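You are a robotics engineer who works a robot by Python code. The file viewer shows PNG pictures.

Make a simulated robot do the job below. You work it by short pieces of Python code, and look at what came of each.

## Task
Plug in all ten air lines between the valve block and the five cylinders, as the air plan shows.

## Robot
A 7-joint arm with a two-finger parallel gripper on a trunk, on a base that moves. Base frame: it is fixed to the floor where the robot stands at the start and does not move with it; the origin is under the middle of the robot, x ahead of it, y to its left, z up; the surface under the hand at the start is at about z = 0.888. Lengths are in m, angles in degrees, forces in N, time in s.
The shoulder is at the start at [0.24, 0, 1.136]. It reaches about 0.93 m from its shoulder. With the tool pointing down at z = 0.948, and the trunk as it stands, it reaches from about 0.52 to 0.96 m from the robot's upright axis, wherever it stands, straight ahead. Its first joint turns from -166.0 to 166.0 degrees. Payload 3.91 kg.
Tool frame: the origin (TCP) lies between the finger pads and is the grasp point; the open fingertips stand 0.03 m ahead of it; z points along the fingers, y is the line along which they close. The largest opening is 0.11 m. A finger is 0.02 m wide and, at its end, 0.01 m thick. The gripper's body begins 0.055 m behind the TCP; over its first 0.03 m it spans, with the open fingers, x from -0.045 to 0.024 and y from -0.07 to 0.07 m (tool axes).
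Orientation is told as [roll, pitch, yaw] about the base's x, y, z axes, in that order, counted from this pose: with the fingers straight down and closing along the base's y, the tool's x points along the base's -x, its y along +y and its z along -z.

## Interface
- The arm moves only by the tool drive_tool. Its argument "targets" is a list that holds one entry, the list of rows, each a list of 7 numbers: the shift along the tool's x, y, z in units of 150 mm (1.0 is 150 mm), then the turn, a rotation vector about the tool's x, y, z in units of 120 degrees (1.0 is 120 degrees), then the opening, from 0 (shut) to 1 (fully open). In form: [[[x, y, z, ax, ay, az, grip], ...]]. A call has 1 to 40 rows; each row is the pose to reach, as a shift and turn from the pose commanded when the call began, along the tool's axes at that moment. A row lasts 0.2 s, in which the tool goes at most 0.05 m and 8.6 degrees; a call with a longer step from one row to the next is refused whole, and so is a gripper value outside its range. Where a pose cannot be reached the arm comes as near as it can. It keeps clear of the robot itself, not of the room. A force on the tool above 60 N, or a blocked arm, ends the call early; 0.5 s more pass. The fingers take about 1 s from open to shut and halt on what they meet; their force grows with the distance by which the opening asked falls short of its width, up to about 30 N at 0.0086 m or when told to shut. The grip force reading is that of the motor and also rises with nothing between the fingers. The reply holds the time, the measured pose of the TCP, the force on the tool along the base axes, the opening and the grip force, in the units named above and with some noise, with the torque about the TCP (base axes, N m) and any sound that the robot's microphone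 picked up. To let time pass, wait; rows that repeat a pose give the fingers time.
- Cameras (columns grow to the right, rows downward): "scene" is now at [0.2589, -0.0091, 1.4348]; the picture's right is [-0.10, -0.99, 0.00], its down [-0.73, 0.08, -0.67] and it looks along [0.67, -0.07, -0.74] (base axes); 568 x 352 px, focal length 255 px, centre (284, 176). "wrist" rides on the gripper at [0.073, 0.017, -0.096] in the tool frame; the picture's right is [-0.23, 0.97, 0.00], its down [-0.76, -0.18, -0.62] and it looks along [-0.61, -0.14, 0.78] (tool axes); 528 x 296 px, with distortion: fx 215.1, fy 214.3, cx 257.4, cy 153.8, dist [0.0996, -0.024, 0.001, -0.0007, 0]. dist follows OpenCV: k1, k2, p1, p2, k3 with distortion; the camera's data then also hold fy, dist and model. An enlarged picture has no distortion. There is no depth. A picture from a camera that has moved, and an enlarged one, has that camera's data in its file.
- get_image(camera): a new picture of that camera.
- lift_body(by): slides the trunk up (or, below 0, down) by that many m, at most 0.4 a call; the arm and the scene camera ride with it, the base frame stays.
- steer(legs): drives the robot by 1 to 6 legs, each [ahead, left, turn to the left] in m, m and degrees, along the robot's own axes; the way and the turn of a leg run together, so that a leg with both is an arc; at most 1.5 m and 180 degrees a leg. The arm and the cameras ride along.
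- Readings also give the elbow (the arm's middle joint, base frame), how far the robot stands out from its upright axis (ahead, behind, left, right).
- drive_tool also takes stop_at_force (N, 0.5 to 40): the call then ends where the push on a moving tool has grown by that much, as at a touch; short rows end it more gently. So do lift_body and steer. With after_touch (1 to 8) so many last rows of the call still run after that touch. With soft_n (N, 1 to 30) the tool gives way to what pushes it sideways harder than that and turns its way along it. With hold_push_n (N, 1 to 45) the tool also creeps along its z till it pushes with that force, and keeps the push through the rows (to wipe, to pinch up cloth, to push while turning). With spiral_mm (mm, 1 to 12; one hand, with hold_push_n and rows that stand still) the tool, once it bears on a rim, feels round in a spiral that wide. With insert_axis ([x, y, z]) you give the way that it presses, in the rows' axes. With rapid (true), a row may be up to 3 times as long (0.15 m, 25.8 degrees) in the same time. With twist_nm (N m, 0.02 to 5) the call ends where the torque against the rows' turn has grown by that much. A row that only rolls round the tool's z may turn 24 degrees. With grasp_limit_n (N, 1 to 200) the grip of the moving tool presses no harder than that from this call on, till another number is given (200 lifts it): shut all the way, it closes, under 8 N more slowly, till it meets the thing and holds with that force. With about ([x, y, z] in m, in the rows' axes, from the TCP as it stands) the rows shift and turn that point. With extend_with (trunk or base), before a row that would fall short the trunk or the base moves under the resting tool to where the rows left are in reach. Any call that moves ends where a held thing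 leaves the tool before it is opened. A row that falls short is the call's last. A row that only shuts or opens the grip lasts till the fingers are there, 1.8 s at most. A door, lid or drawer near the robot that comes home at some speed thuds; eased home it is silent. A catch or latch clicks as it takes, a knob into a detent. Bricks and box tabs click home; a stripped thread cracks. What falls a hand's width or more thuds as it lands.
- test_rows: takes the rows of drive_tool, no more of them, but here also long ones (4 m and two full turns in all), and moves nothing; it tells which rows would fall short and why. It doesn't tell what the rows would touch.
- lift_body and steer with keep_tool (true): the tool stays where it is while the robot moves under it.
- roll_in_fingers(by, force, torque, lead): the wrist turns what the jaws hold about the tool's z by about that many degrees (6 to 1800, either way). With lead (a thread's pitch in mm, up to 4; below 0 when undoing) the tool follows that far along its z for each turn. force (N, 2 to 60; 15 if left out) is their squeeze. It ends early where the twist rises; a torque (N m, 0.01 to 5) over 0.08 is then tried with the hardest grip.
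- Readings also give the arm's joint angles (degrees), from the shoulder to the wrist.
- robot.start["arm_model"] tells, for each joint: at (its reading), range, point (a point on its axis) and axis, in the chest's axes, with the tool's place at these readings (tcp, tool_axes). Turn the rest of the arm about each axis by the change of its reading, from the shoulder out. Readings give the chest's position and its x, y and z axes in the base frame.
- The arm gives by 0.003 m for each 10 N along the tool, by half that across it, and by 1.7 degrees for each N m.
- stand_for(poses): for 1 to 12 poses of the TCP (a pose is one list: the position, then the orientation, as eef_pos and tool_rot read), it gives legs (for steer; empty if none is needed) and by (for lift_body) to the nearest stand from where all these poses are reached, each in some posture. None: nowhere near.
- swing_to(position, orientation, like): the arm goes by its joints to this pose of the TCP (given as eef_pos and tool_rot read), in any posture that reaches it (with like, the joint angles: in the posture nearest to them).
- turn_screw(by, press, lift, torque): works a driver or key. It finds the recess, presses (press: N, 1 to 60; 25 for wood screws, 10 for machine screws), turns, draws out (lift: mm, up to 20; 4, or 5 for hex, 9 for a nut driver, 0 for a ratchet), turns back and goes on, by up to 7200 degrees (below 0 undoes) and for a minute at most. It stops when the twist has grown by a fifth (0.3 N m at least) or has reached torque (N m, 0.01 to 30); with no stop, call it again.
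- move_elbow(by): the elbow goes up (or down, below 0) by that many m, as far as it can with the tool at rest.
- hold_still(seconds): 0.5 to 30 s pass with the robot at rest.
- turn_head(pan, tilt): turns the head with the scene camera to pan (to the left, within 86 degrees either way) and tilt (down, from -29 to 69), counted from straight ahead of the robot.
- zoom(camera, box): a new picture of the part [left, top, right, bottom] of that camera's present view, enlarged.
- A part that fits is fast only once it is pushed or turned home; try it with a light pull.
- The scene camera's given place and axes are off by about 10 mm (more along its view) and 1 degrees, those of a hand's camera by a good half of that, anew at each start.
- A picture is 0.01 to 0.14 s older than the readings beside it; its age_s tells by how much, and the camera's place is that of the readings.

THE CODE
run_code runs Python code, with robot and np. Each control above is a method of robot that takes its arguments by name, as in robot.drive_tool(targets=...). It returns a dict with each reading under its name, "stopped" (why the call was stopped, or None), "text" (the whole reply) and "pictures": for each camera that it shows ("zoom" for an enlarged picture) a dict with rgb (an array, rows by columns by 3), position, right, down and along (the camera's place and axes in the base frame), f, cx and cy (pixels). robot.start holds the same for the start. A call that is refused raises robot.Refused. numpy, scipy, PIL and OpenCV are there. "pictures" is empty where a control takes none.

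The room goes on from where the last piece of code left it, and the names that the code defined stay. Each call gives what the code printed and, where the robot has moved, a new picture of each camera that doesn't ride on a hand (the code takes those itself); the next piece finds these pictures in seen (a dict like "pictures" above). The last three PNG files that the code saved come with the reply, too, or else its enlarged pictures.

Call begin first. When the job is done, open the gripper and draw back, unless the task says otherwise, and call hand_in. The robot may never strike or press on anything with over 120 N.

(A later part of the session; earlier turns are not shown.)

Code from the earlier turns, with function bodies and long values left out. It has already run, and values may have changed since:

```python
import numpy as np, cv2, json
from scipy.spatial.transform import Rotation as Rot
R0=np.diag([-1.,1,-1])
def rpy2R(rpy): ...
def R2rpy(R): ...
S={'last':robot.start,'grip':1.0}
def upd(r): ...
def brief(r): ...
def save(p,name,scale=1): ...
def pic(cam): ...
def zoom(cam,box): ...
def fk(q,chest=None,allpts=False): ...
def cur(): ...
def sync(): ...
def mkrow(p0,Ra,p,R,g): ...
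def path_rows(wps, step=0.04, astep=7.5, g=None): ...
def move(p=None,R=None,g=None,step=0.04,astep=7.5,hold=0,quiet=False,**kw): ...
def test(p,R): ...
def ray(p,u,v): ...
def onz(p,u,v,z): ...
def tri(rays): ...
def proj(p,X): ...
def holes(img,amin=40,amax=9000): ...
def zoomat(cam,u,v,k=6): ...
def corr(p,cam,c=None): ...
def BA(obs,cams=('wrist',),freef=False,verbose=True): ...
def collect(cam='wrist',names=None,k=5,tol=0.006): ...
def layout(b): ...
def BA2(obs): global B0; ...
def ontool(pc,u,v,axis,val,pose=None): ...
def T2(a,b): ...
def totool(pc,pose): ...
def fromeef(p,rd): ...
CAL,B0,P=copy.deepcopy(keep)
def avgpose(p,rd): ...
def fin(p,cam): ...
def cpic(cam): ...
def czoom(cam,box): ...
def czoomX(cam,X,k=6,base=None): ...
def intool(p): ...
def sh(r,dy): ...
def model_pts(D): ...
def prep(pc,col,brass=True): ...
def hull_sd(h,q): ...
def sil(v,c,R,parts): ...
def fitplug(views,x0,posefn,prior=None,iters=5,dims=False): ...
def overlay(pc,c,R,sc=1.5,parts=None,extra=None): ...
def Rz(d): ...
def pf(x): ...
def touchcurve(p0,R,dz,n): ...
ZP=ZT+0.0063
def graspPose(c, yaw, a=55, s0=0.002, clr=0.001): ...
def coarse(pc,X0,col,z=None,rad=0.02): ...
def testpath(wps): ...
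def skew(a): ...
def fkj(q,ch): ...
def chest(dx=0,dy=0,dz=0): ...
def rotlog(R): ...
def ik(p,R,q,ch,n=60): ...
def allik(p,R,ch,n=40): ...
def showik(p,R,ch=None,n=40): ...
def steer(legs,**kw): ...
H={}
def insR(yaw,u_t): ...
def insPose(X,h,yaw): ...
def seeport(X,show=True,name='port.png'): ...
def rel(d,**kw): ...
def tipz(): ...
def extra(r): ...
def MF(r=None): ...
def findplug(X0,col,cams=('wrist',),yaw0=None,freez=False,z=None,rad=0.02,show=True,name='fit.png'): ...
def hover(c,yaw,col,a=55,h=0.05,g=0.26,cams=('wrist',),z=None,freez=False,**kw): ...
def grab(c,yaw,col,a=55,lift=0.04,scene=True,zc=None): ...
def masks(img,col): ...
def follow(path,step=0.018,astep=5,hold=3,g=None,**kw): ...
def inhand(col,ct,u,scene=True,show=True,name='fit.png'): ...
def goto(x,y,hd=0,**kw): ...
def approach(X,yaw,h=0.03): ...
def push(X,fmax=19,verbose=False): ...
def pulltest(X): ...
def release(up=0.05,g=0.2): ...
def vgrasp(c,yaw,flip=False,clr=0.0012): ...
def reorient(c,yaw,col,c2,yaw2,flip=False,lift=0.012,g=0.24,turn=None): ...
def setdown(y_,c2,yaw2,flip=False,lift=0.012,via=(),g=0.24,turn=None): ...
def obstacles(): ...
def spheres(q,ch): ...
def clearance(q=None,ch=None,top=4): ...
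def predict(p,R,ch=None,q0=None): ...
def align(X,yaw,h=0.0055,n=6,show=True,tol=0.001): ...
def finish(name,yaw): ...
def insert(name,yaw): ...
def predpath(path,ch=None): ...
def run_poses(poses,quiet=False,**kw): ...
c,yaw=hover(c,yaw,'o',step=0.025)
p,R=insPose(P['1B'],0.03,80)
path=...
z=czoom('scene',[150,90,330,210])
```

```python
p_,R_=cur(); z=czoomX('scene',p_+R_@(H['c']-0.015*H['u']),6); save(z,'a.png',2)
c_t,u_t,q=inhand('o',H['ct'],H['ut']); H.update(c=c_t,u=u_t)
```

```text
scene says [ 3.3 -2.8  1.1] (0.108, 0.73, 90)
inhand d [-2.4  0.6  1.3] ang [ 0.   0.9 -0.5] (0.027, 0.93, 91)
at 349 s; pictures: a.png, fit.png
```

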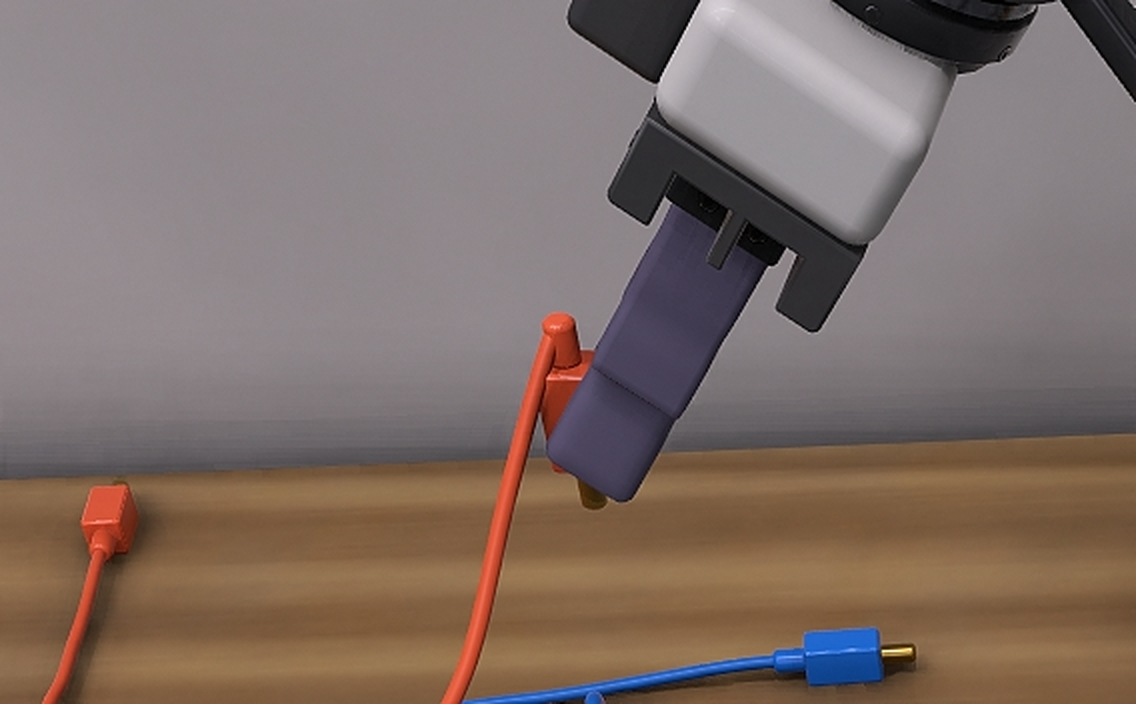

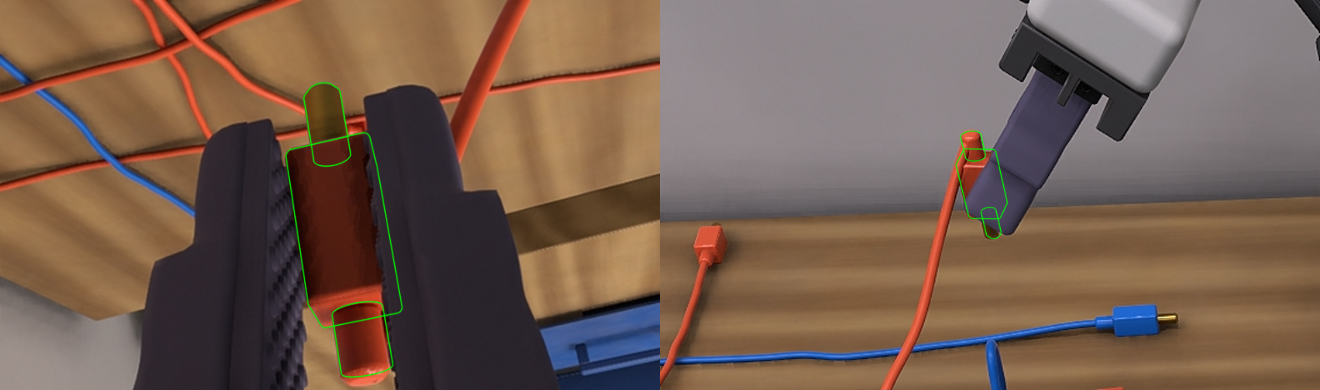

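```python
path=[([0.82,0.14,1.14],[0,-10,110]),([0.82,0.22,1.17],[0,30,160]),([0.83,0.26,1.19],[0,70,-150])]
print(testpath(path[:2])); predpath(path)
sync(); r=follow(path,step=0.015,astep=6,stop_at_force=4)
p_,R_=cur(); z=czoomX('scene',p_+R_@(H['c']-0.015*H['u']),3); save(z,'a.png',2)
save(cpic('wrist'),'w.png',2)
```

```text
every row is in reach
  predict True [  4. 105. -82.  29. -79. 106.  99.] [ 0.51 -0.01  1.24] [(('body', 'arcs'), 0.169), (('elbow', 'arcs'), 0.176), (('box', 'arcs'), 0.188), (('body', 'plugs'), 0.198)]
  predict True [  5. 113. -92.  59. -98.  91.  72.] [ 0.49 -0.01  1.27] [(('body', 'arcs'), 0.213), (('elbow', 'arcs'), 0.216), (('box', 'arcs'), 0.234), (('upper', 'arcs'), 0.234)]
  predict True [  27.  107.  -88.   92. -129.   40.   63.] [ 0.48 -0.15  1.24] [(('body', 'arcs'), 0.19), (('box', 'arcs'), 0.195), (('fore', 'arcs'), 0.197), (('wrist', 'arcs'), 0.21)]
t 359.2 pos [0.8312, 0.2596, 1.1904] rot [0.8, 69.6, -149.3] F [0.1, 0.0, -0.9] T [-0.02, -0.03, 0.0] open 0.0123 gf 30.1 stop None
[27.3, 103.7, -85.0, 92.0, -129.7, 43.1, 58.6] [0.4853, -0.1498, 1.2268] []
at 359 s; pictures: scene, a.png, w.png
```

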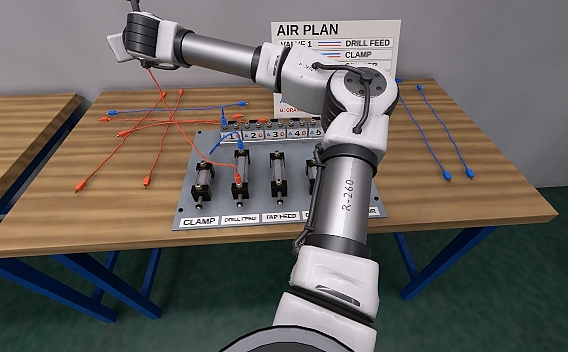

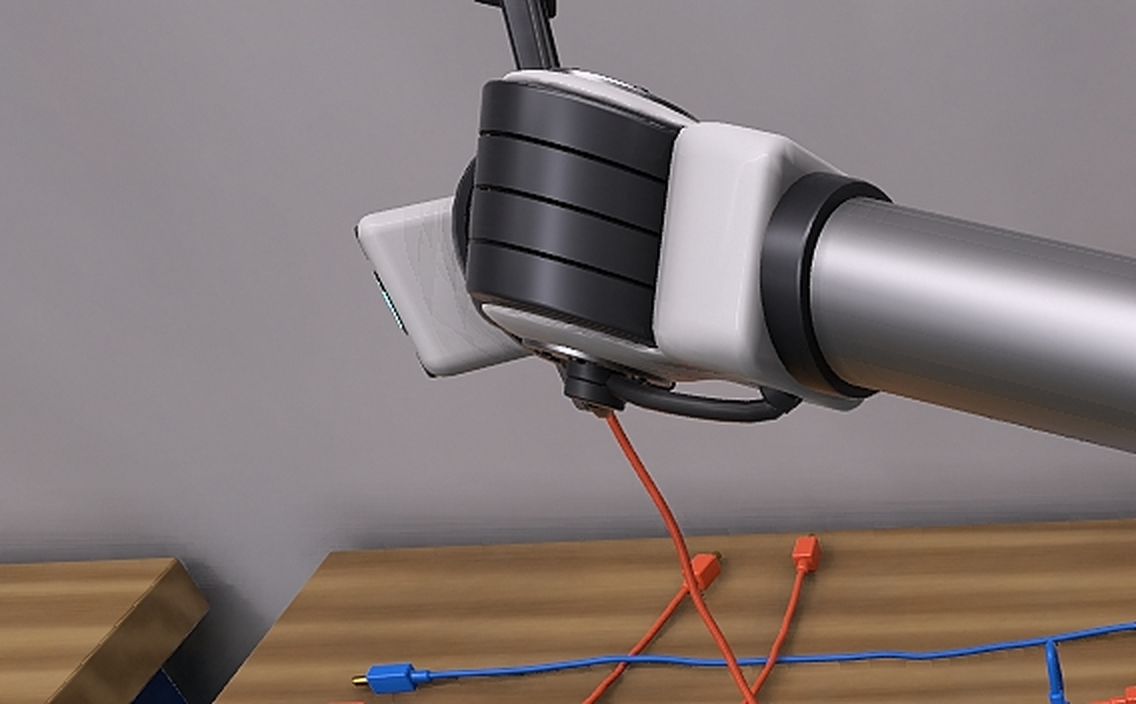

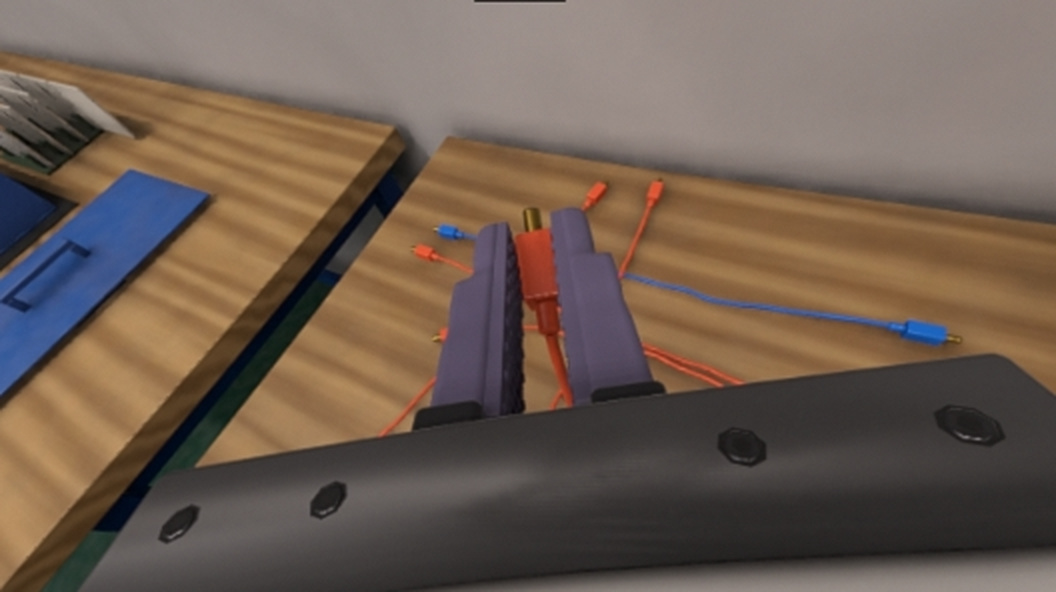

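```python
path=[([0.82,0.20,1.17],[0,30,170]),([0.82,0.12,1.15],[0,-10,120]),([0.835,0.06,1.11],[0,-35,80])]
sync(); r=follow(path,step=0.015,astep=6,stop_at_force=4)
z=czoom('scene',[150,50,330,210]); save(z,'a.png',2)
save(cpic('wrist'),'w.png',2)
```

```text
t 369.4 pos [0.833, 0.0603, 1.1087] rot [0.2, -35.2, 80.1] F [0.7, 0.2, -0.5] T [-0.02, 0.04, -0.01] open 0.0123 gf 30.4 stop None
[29.7, 93.5, -70.7, 55.5, -69.9, 86.5, 128.6] [0.4869, -0.1692, 1.1704] []
at 369 s; pictures: scene, a.png, w.png
```

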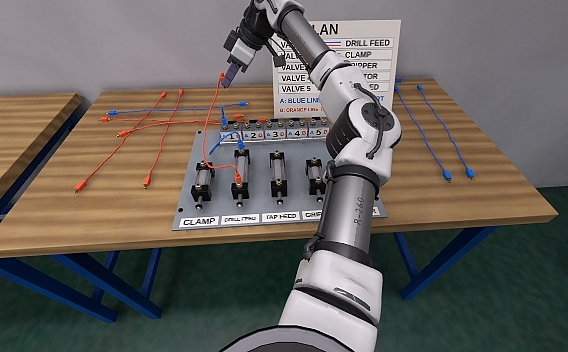

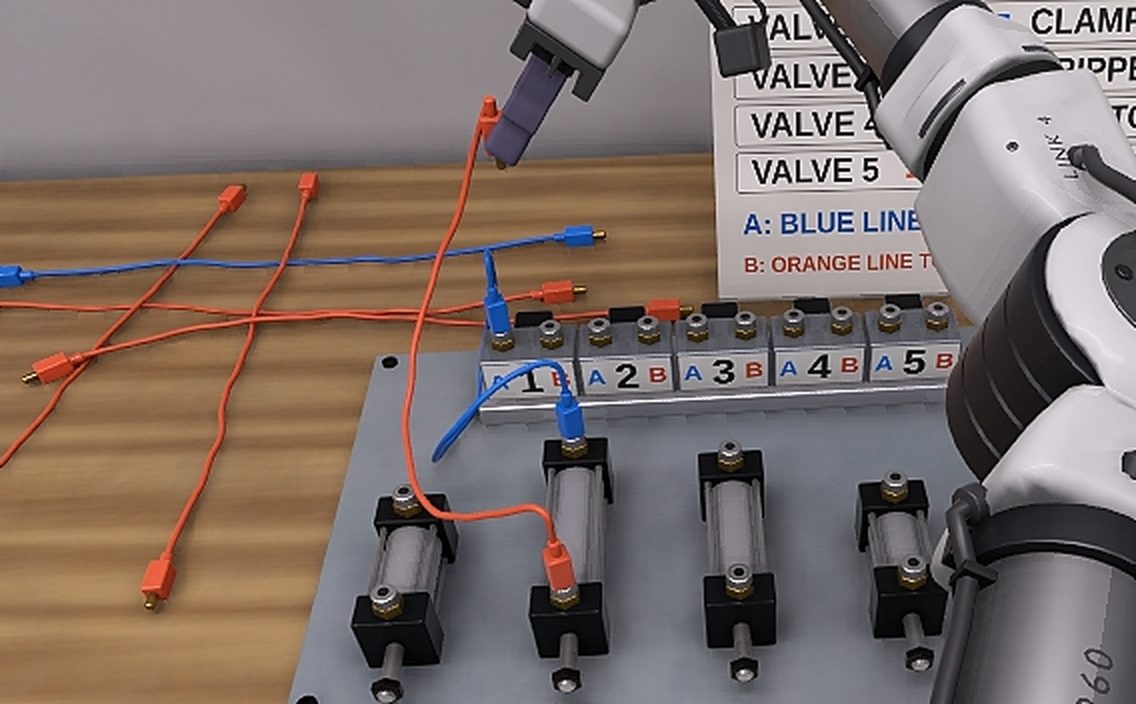

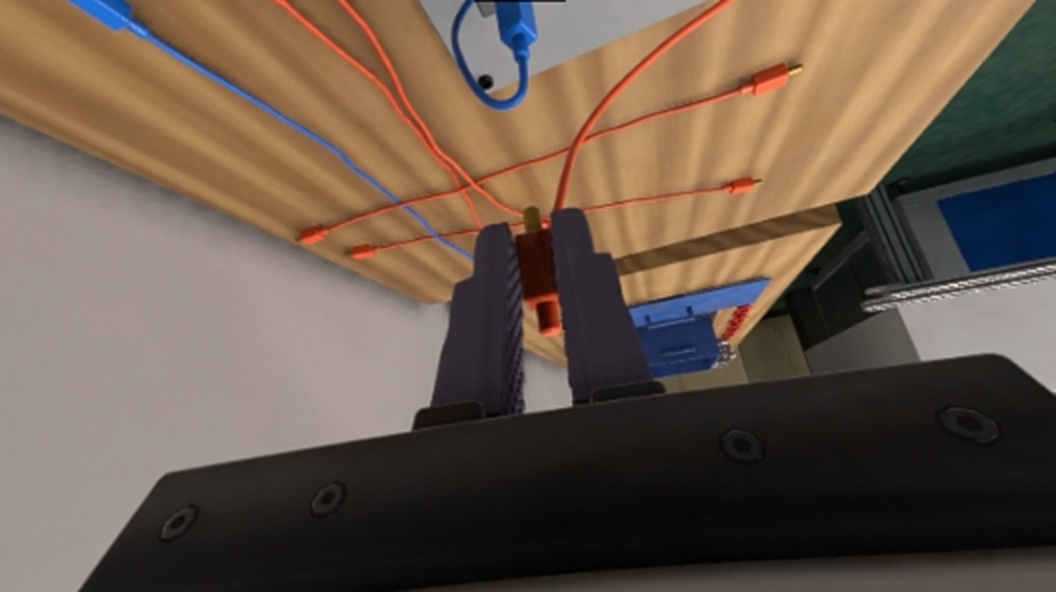

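```python
path=[([0.82,0.14,1.14],[0,-10,110]),([0.82,0.22,1.17],[0,30,160]),([0.83,0.26,1.19],[0,70,-150])]
sync(); r=follow(path,step=0.02,astep=7)
path=[([0.82,0.24,1.17],[0,35,-120]),([0.81,0.20,1.14],[0,0,-70])]
sync(); r=follow(path,step=0.015,astep=6)
save(cpic('wrist'),'a.png',2)
path=[([0.81,0.14,1.11],[0,-25,-10]),([0.82,0.07,1.10],[0,-35,20])]
sync(); r=follow(path,step=0.015,astep=6)
save(cpic('wrist'),'w.png',2)
```

```text
t 375.7 pos [0.8308, 0.2601, 1.1887] rot [0.6, 70.0, -149.7] F [-0.3, -0.1, 0.3] T [-0.02, -0.01, 0.0] open 0.0123 gf 29.6 stop None
[26.9, 103.9, -85.6, 91.8, -130.6, 42.6, 59.9] [0.4859, -0.1477, 1.2267] []
t 380.3 pos [0.8087, 0.2014, 1.141] rot [0.0, 0.0, -69.9] F [-0.2, -0.6, 0.3] T [-0.03, 0.01, 0.01] open 0.0123 gf 29.9 stop None
[-6.0, 108.0, -93.7, 24.5, -79.0, 104.7, -78.8] [0.4944, 0.0517, 1.247] []
t 384.3 pos [0.8237, 0.0696, 1.1006] rot [0.3, -35.3, 19.6] F [0.7, -0.8, -0.3] T [-0.01, 0.02, -0.02] open 0.0123 gf 30.0 stop None
[39.8, 104.5, -86.1, 87.3, -93.4, 63.5, -147.9] [0.4469, -0.2153, 1.2334] []
at 384 s; pictures: scene, a.png, w.png
```

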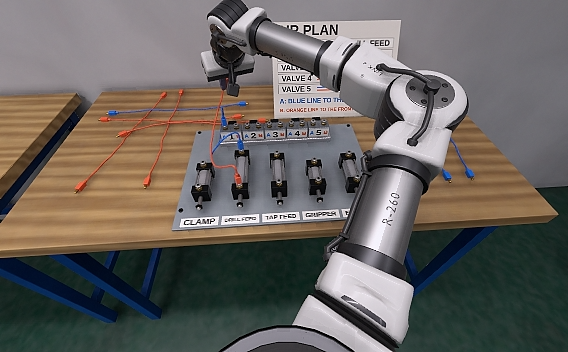

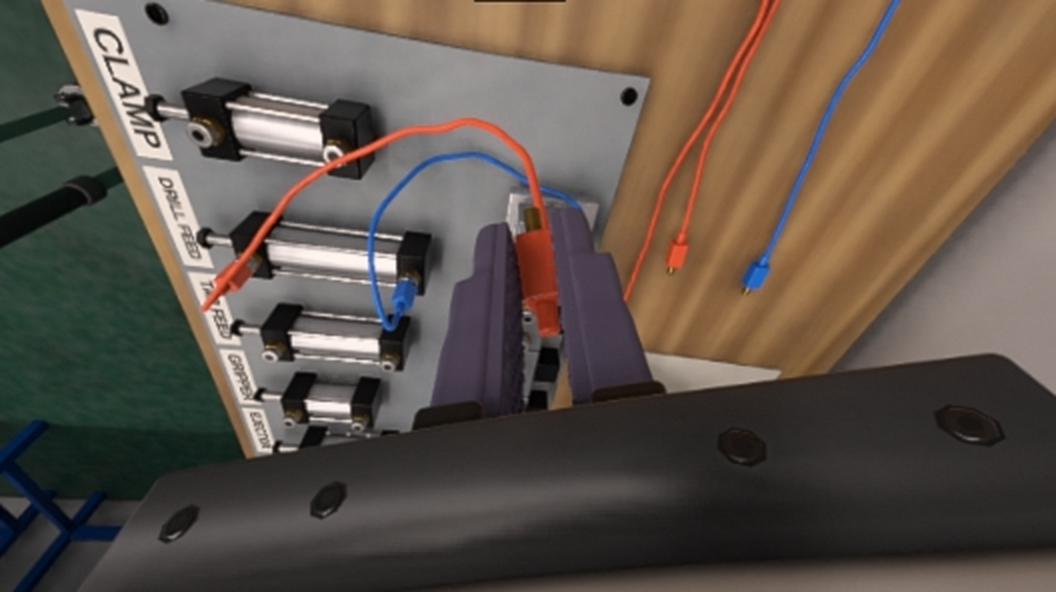

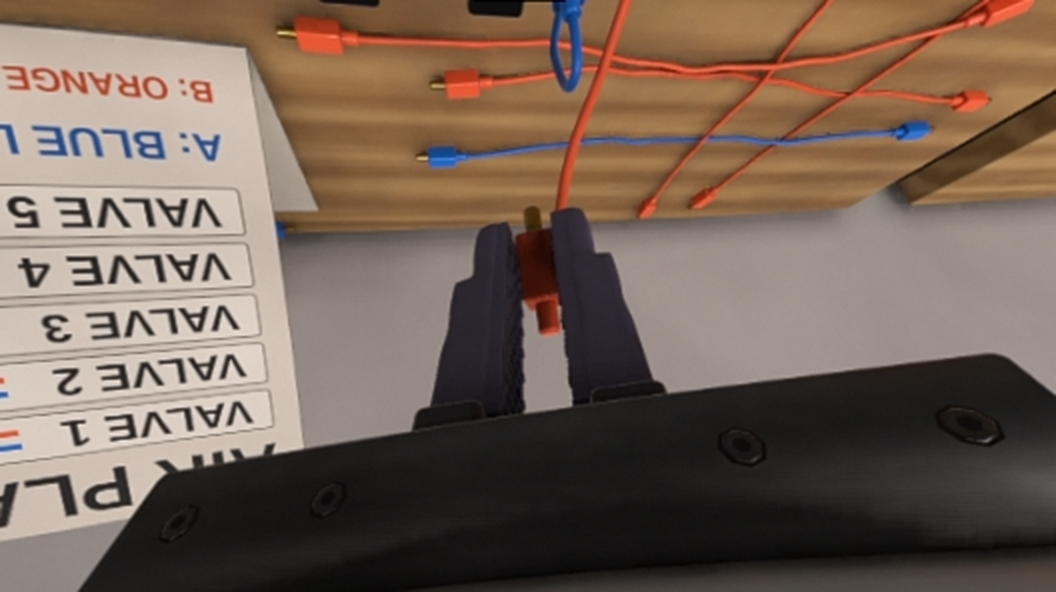

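```python
Rq=lambda pit,yaw: Rz(yaw)@Rot.from_euler('y',pit,degrees=True).as_matrix()@R0
path=[([0.81,0.14,1.12],[0,-25,-10]),([0.81,0.20,1.15],[0,0,-70]),([0.82,0.24,1.17],[0,35,-120]),([0.85,0.26,1.20],[0,70,-140]),([0.86,0.27,1.22],Rq(95,-140)),([0.86,0.27,1.23],Rq(115,-140))]
predpath(path)
```

```text
predict True [  22.  112.  -92.   75.  -91.   82. -116.] [ 0.48 -0.11  1.27] [(('body', 'arcs'), 0.153), (('box', 'arcs'), 0.167), (('body', 'plugs'), 0.18), (('flange', 'arcs'), 0.195)]
  predict True [ -8. 109. -95.  22. -79. 106. -80.] [0.49 0.06 1.25] [(('elbow', 'arcs'), 0.187), (('box', 'arcs'), 0.196), (('body', 'arcs'), 0.201), (('upper', 'arcs'), 0.208)]
  predict True [ 17. 106. -82.  62. -71.  70. -14.] [ 0.5  -0.09  1.24] [(('box', 'arcs'), 0.193), (('body', 'arcs'), 0.198), (('elbow', 'arcs'), 0.217), (('box', 'plugs'), 0.22)]
  predict True [  27.  106.  -88.   84. -110.   29.   38.] [ 0.48 -0.15  1.24] [(('box', 'arcs'), 0.189), (('body', 'arcs'), 0.194), (('fore', 'arcs'), 0.204), (('wrist', 'arcs'), 0.207)]
  predict True [  25.   82.  -72.   87. -159.   22.   56.] [ 0.5  -0.14  1.1 ] [(('fore', 'arcs'), 0.102), (('elbow', 'cyl'), 0.108), (('fore', 'plugs'), 0.129), (('fore', 'cyl'), 0.135)]
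  predict True [  10.   58.  -44.   83. -164.    9.   26.] [ 0.48 -0.05  0.97] [(('fore', 'arcs'), -0.013), (('fore', 'plugs'), 0.007), (('elbow', 'table'), 0.01), (('fore', 'cyl'), 0.036)]
at 384 s; pictures: none, as the robot has not moved
```

```python
pg,Rg,_,_=graspPose([0.785,0.375,ZP+0.008],60)
path=[([0.80,0.15,1.10],[0,-25,-10]),([0.78,0.25,1.08],[0,0,-70]),([0.77,0.33,1.02],[0,30,-110]),(pg+[0,0,0.05],Rg),(pg,Rg)]
predpath(path)
sync(); r=follow(path[:4],step=0.015,astep=6); print(clearance())
save(cpic('wrist'),'a.png',2)
r=follow(path[4:],step=0.008,stop_at_force=4); print(clearance())
r=upd(robot.hold_still(seconds=3))
save(czoom('wrist',[190,80,350,220]),'w.png',2)
```

```text
predict True [  22.  111.  -93.   78.  -92.   81. -113.] [ 0.48 -0.11  1.26] [(('body', 'arcs'), 0.139), (('box', 'arcs'), 0.152), (('body', 'plugs'), 0.165), (('box', 'plugs'), 0.18)]
  predict True [ -1. 105. -94.  44. -77.  98. -64.] [0.51 0.02 1.23] [(('elbow', 'arcs'), 0.163), (('box', 'arcs'), 0.163), (('body', 'arcs'), 0.18), (('box', 'plugs'), 0.185)]
  predict True [ 11.  96. -89.  69. -79.  64. -13.] [ 0.52 -0.05  1.18] [(('fore', 'arcs'), 0.126), (('elbow', 'arcs'), 0.139), (('fore', 'plugs'), 0.155), (('box', 'cyl'), 0.155)]
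  predict True [  18.   86.  -94.   83. -102.   31.   10.] [ 0.51 -0.1   1.11] [(('fore', 'arcs'), 0.034), (('fore', 'plugs'), 0.063), (('wrist', 'cyl'), 0.081), (('fore', 'cyl'), 0.09)]
  predict True [  17.   82.  -97.   81. -105.   28.   10.] [ 0.51 -0.09  1.08] [(('fore', 'arcs'), -0.005), (('fore', 'plugs'), 0.023), (('wrist', 'cyl'), 0.037), (('fore', 'cyl'), 0.044)]
t 391.7 pos [0.7739, 0.3593, 0.9625] rot [-0.1, 55.0, -119.6] F [0.4, 0.2, 0.2] T [-0.03, -0.01, -0.01] open 0.0123 gf 30.2 stop None
[18.1, 85.9, -94.0, 83.6, -101.7, 30.9, 10.0] [0.5104, -0.0964, 1.1071] []
[(('fore', 'arcs'), 0.034), (('fore', 'plugs'), 0.063), (('wrist', 'cyl'), 0.081), (('fore', 'cyl'), 0.09)]
t 394.5 pos [0.7747, 0.3601, 0.9121] rot [0.0, 55.0, -119.6] F [0.3, 0.6, -1.0] T [0.01, 0.01, 0.0] open 0.0123 gf 30.2 stop None
[17.3, 82.4, -97.5, 81.4, -104.4, 26.9, 9.7] [0.5104, -0.0934, 1.0866] []
[(('fore', 'arcs'), -0.004), (('fore', 'plugs'), 0.025), (('wrist', 'cyl'), 0.036), (('fore', 'cyl'), 0.044)]
at 398 s; pictures: scene, a.png, w.png
```

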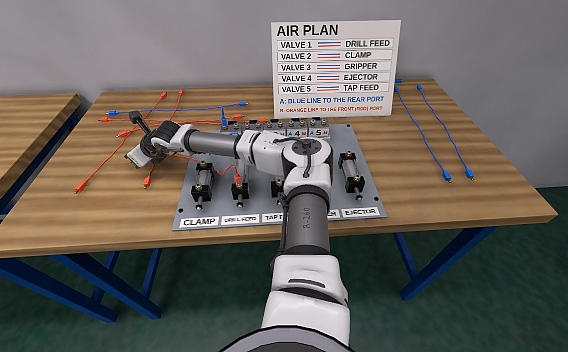

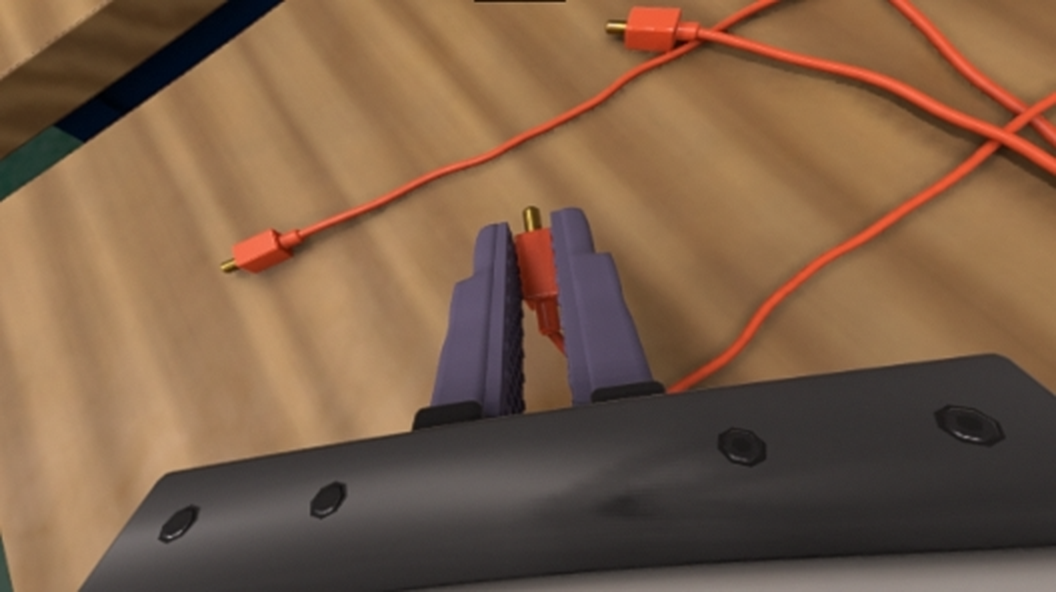

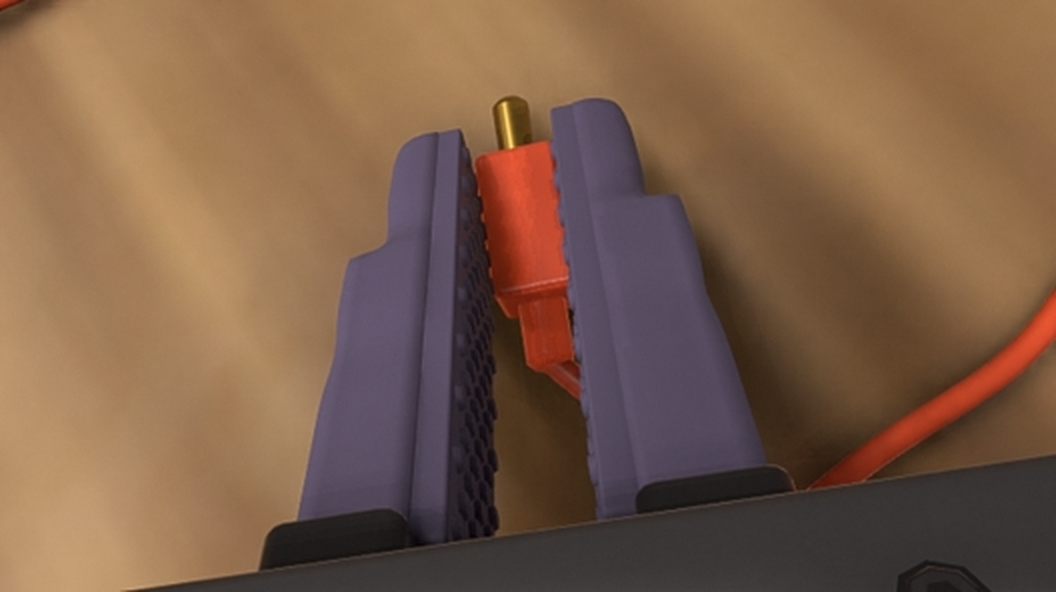

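```python
r=upd(robot.move_elbow(by=0.12)); sync(); print(r['joint angles'],r['elbow'],clearance())
pg,Rg,_,_=graspPose([0.785,0.405,ZP+0.004],80)
predpath([(pg,Rg)])
r=follow([(pg,Rg)],step=0.006,astep=3,stop_at_force=3); print(clearance())
r=upd(robot.hold_still(seconds=2))
save(czoom('wrist',[190,80,350,220]),'w.png',2)
```

```text
[10.4, 101.9, -122.1, 81.4, -86.7, 6.4, 16.6] [0.5115, -0.0558, 1.1945] [(('wrist', 'cyl'), 0.036), (('body', 'table'), 0.049), (('fore', 'arcs'), 0.053), (('fore', 'cyl'), 0.057)]
  predict True [  9.  79. -91.  63. -63.  38. -46.] [ 0.51 -0.04  1.07] [(('fore', 'arcs'), -0.007), (('fore', 'plugs'), 0.02), (('fore', 'cyl'), 0.041), (('body', 'table'), 0.046)]
t 401.0 pos [0.7802, 0.3892, 0.9097] rot [0.2, 55.0, -100.0] F [-0.4, 0.3, -0.1] T [0.01, 0.01, 0.01] open 0.0123 gf 30.3 stop None
[9.9, 79.2, -91.4, 63.6, -63.5, 37.4, -45.1] [0.5154, -0.0465, 1.0691] []
[(('fore', 'arcs'), -0.006), (('fore', 'plugs'), 0.02), (('fore', 'cyl'), 0.041), (('body', 'table'), 0.046)]
at 403 s; pictures: scene, w.png
```

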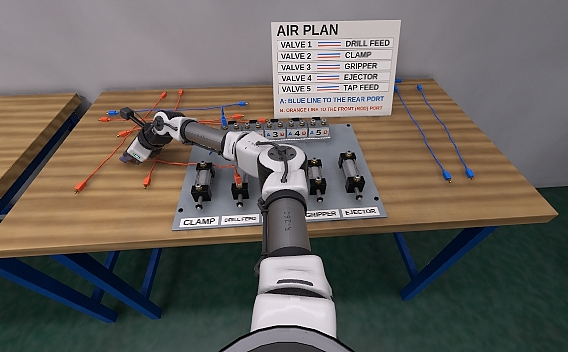

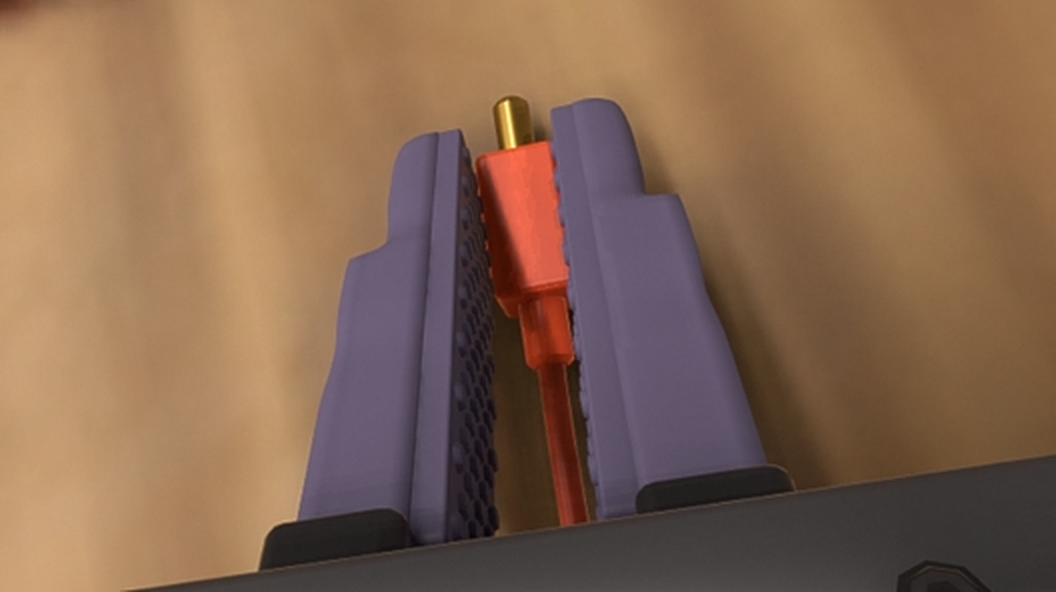

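```python
def precheck(poses,lim=0.012):
    ch=chest(); q=np.array(S['last']['joint angles'],float); worst=(9,None); c0=dict(clearance(q,ch,top=99))
    pp=None
    for i,(p,R,g) in enumerate(poses):
        if pp is not None and np.linalg.norm(p-pp[0])<1e-6 and np.allclose(R,pp[1]): continue
        q,ok=ik(p,R,q,ch,n=25); pp=(p,R)
        if not ok: print('  precheck: IK doubtful at',i,q.round()); break
        if i%2==0 or i>=len(poses)-8:
            for k,v in clearance(q,ch,top=6):
                if k[1]!='arcs' and v<worst[0] and v<c0.get(k,9)-0.002: worst=(v,k,i)
    if worst[0]<lim: raise RuntimeError(f'clearance {worst}')
_rp=run_poses
def run_poses(poses,quiet=False,check=True,**kw):
    if check and (np.linalg.norm(poses[-1][0]-S['p'])>0.015 or len(poses)>6): precheck(poses)
    return _rp(poses,quiet=quiet,**kw)
sync(); r=rel([0,-0.02,0.07],step=0.012,hold=2)
save(czoom('wrist',[190,80,350,220]),'a.png',2)
r=follow([([0.78,0.30,1.05],[0,25,-85]),([0.79,0.22,1.09],[0,0,-55]),([0.81,0.14,1.10],[0,-25,-10]),([0.82,0.07,1.09],[0,-35,20])],step=0.015,astep=6)
save(cpic('wrist'),'w.png',2)
```

```text
t 404.9 pos [0.7806, 0.3696, 0.9789] rot [0.1, 54.9, -100.1] F [-0.1, -0.1, -1.2] T [-0.02, -0.02, -0.04] open 0.0123 gf 30.3 stop None
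t 411.4 pos [0.8193, 0.0687, 1.09] rot [0.2, -35.3, 19.7] F [0.0, 0.5, -0.7] T [0.01, -0.02, -0.02] open 0.0123 gf 29.8 stop None
[40.4, 104.2, -87.0, 88.6, -93.9, 62.7, -147.1] [0.4458, -0.2196, 1.2269] []
at 411 s; pictures: scene, a.png, w.png
```

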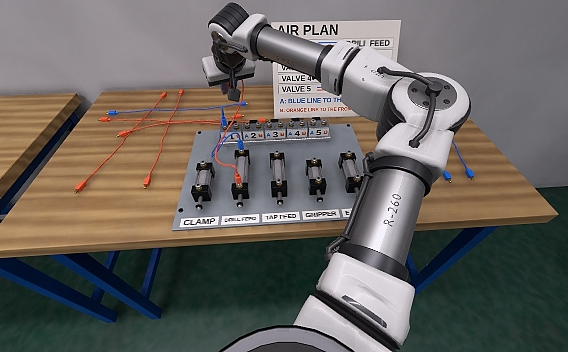

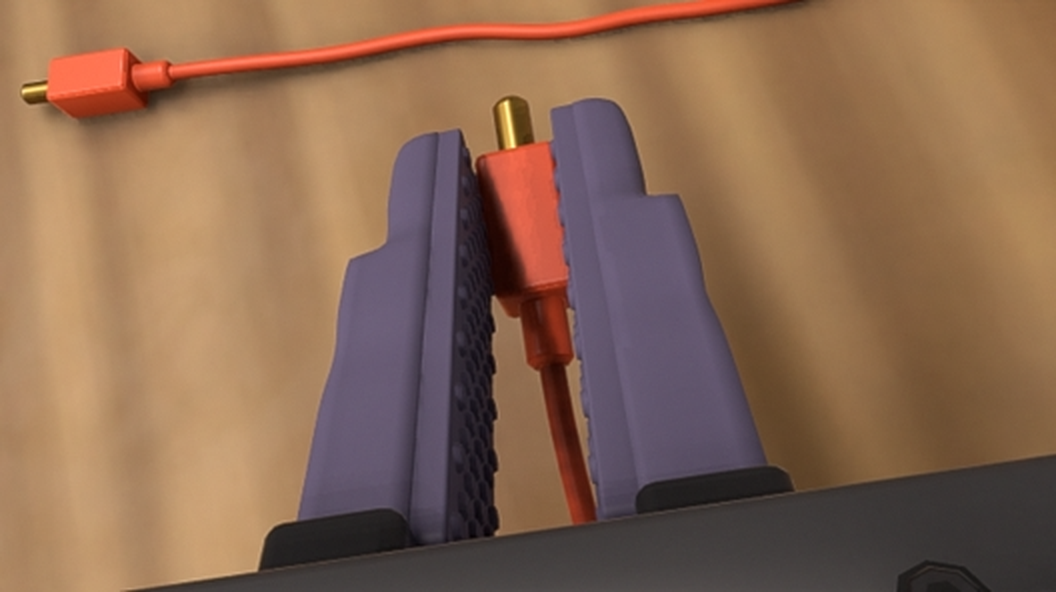

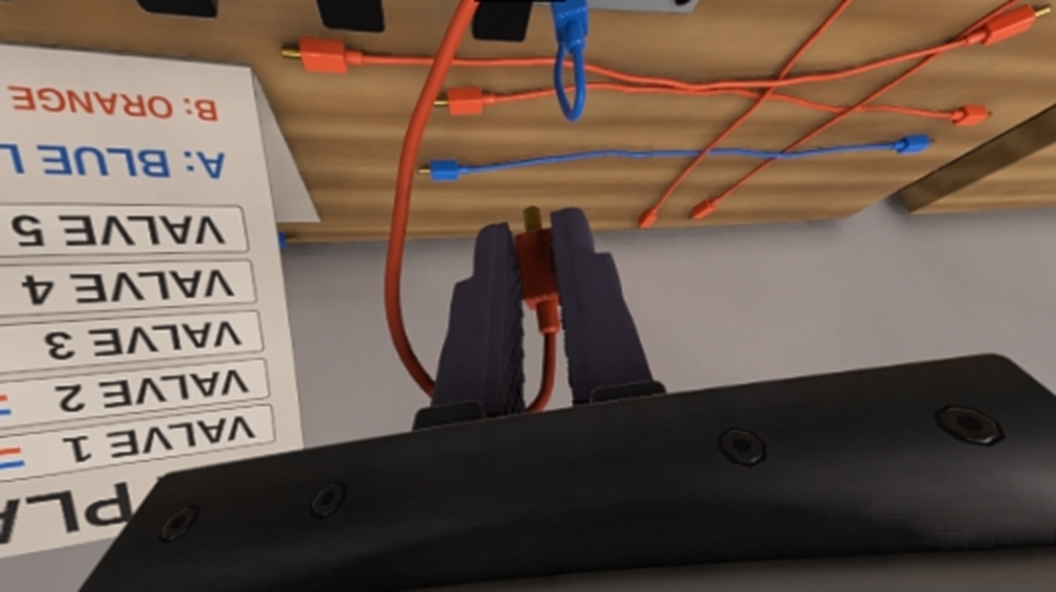

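```python
z=czoom('scene',[170,70,310,200]); save(z,'a.png',2)
sync(); r=follow([([0.80,-0.03,1.09],[0,-35,28])],step=0.012)
save(cpic('wrist'),'b.png',2)
r=follow([([0.805,0.02,1.05],[0,-35,30]),insPose(P['1B'],0.04,30)],step=0.01)
save(cpic('wrist'),'w.png',2)
```

```text
t 413.9 pos [0.801, -0.0291, 1.0902] rot [0.0, -34.8, 28.3] F [-0.1, 0.5, 0.0] T [0.0, 0.01, -0.02] open 0.0123 gf 30.4 stop None
[53.0, 100.3, -82.6, 90.7, -86.2, 62.9, -168.1] [0.3994, -0.2793, 1.2082] []
t 417.0 pos [0.8158, 0.0589, 1.0307] rot [0.9, -35.7, 29.9] F [0.3, -0.2, 0.2] T [-0.02, 0.02, -0.02] open 0.0123 gf 29.7 stop None
[43.6, 97.2, -88.4, 90.4, -93.5, 57.3, -160.3] [0.44, -0.241, 1.1838] []
at 417 s; pictures: scene, a.png, b.png, w.png
```

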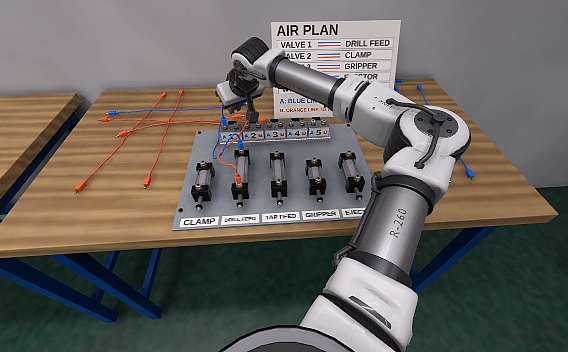

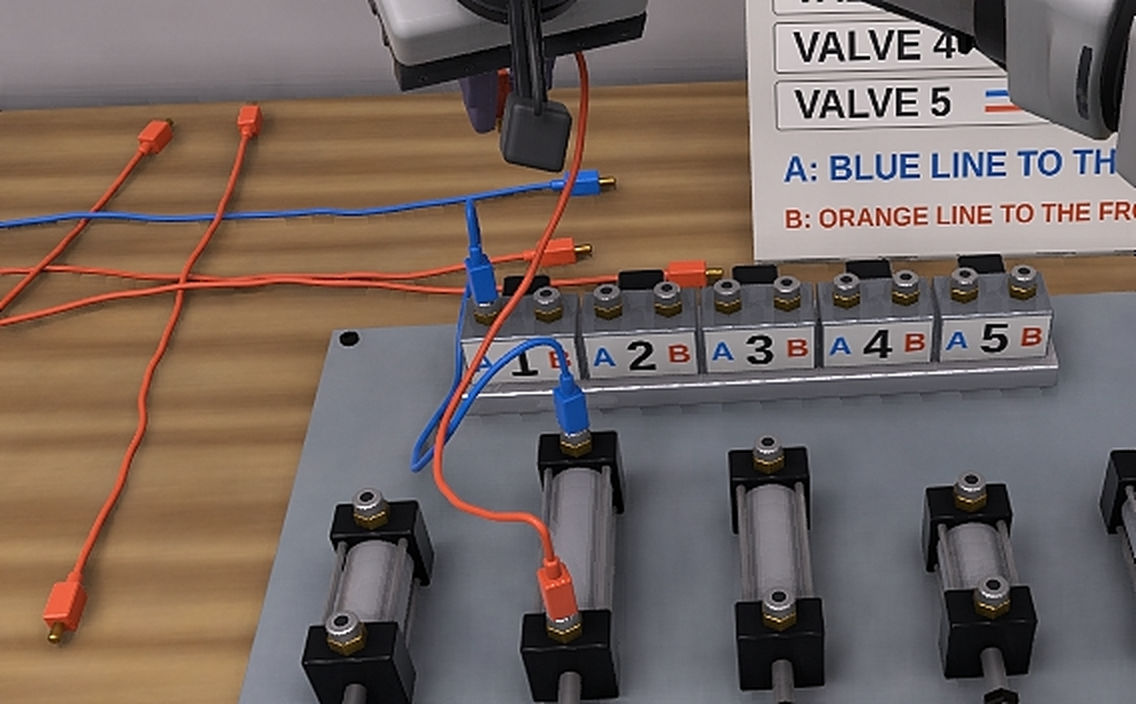

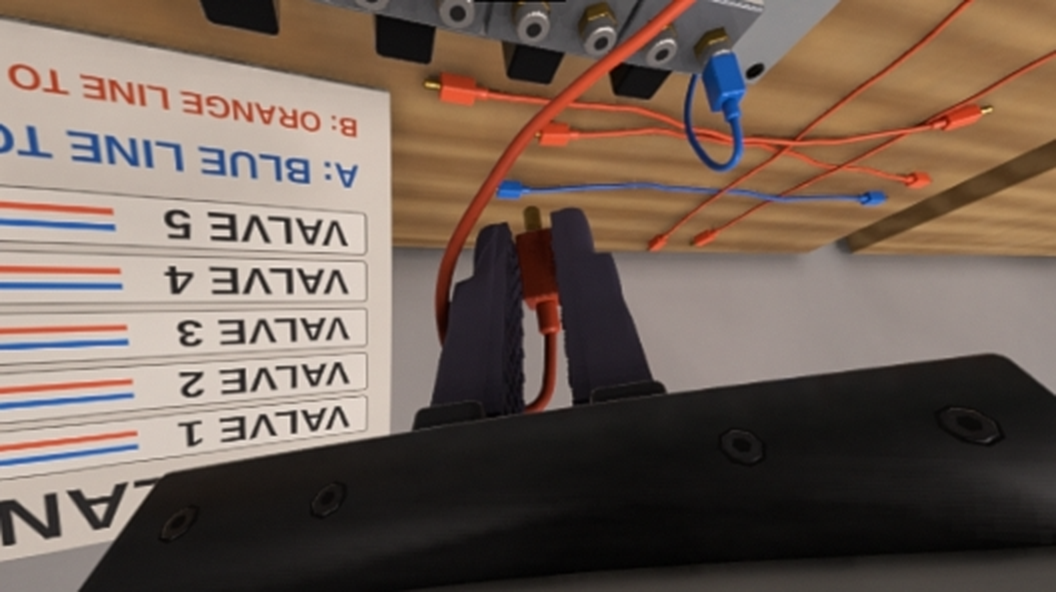

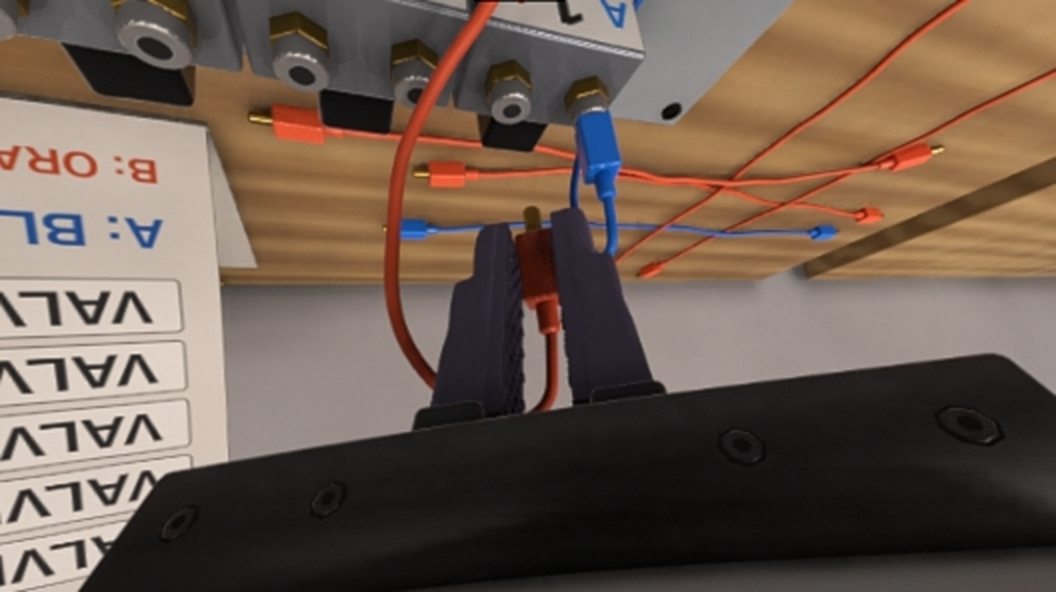

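```python
c_t,u_t,q=inhand('o',H['ct']+[-0.001,0,0],H['ut'],scene=False,show=False); H.update(c=c_t,u=u_t)
ok=insert('1B',30)
if ok:
    release(); save(cpic('wrist'),'w.png',2)
    sync(); r=follow([([0.70,-0.1,1.14],[0,-25,10]),([0.58,-0.28,1.14],[0,-15,-30])],step=0.03)
    z=czoom('scene',[170,90,310,200]); save(z,'a.png',2)
```

```text
inhand d [-0.4  0.8 -0.1] ang [-0.  -0.4 -0.6] (0.031, 0.97, 90)
tip-port (along,lat,up) mm [-0.1  0.5 39.3] elev 40
seen-port (along,lat) mm -1.4 -0.2 axes [12.5 18. ]
tip-port (along,lat,up) mm [ 0.2 -0.5  6.5] elev 32
seen-port (along,lat) mm 0.6 -0.9 axes [10.1 19. ]
  err mm [ 0.3 -0.3 -1. ] ang 0.49
   -10.9 [-1.5  -0.33  8.93] ['heard: snap']
push [(4.5, -0.2), (3.3, -0.2), (-0.4, 0.2), (-1.1, 0.4), (-2.4, 1.4), (-3.6, 3.7), (-5.8, 5.0), (-5.8, 7.1), (-6.1, 9.2), (-7.0, 10.6), (-10.9, 8.9), (-10.9, 11.7), (-10.9, 14.5), (-11.0, 16.7), (-11.0, 20.3)] snap True F [-1.18 -0.16 20.33] tip [ -0.8  -0.5 -11. ]
tip-port (along,lat,up) mm [ -0.9  -0.1 -11. ] elev 25
hole not seen
pull True [-3.19  0.49 -3.28] moved -0.1 []
t 440.8 pos [0.7763, 0.0363, 1.0511] rot [0.8, -34.6, 29.5] F [-0.3, -0.9, 0.0] T [0.01, 0.0, 0.0] open 0.0221 gf 0.1 stop None
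t 444.4 pos [0.5812, -0.2796, 1.1399] rot [-0.3, -15.3, -29.7] F [0.2, 0.6, -0.2] T [0.01, 0.02, 0.04] open 0.0221 gf 0.0 stop None
[89.7, 110.4, -74.0, 106.8, -77.6, 89.0, -129.3] [0.1947, -0.3557, 1.2708] []
at 444 s; pictures: scene, port.png, w.png, a.png
```

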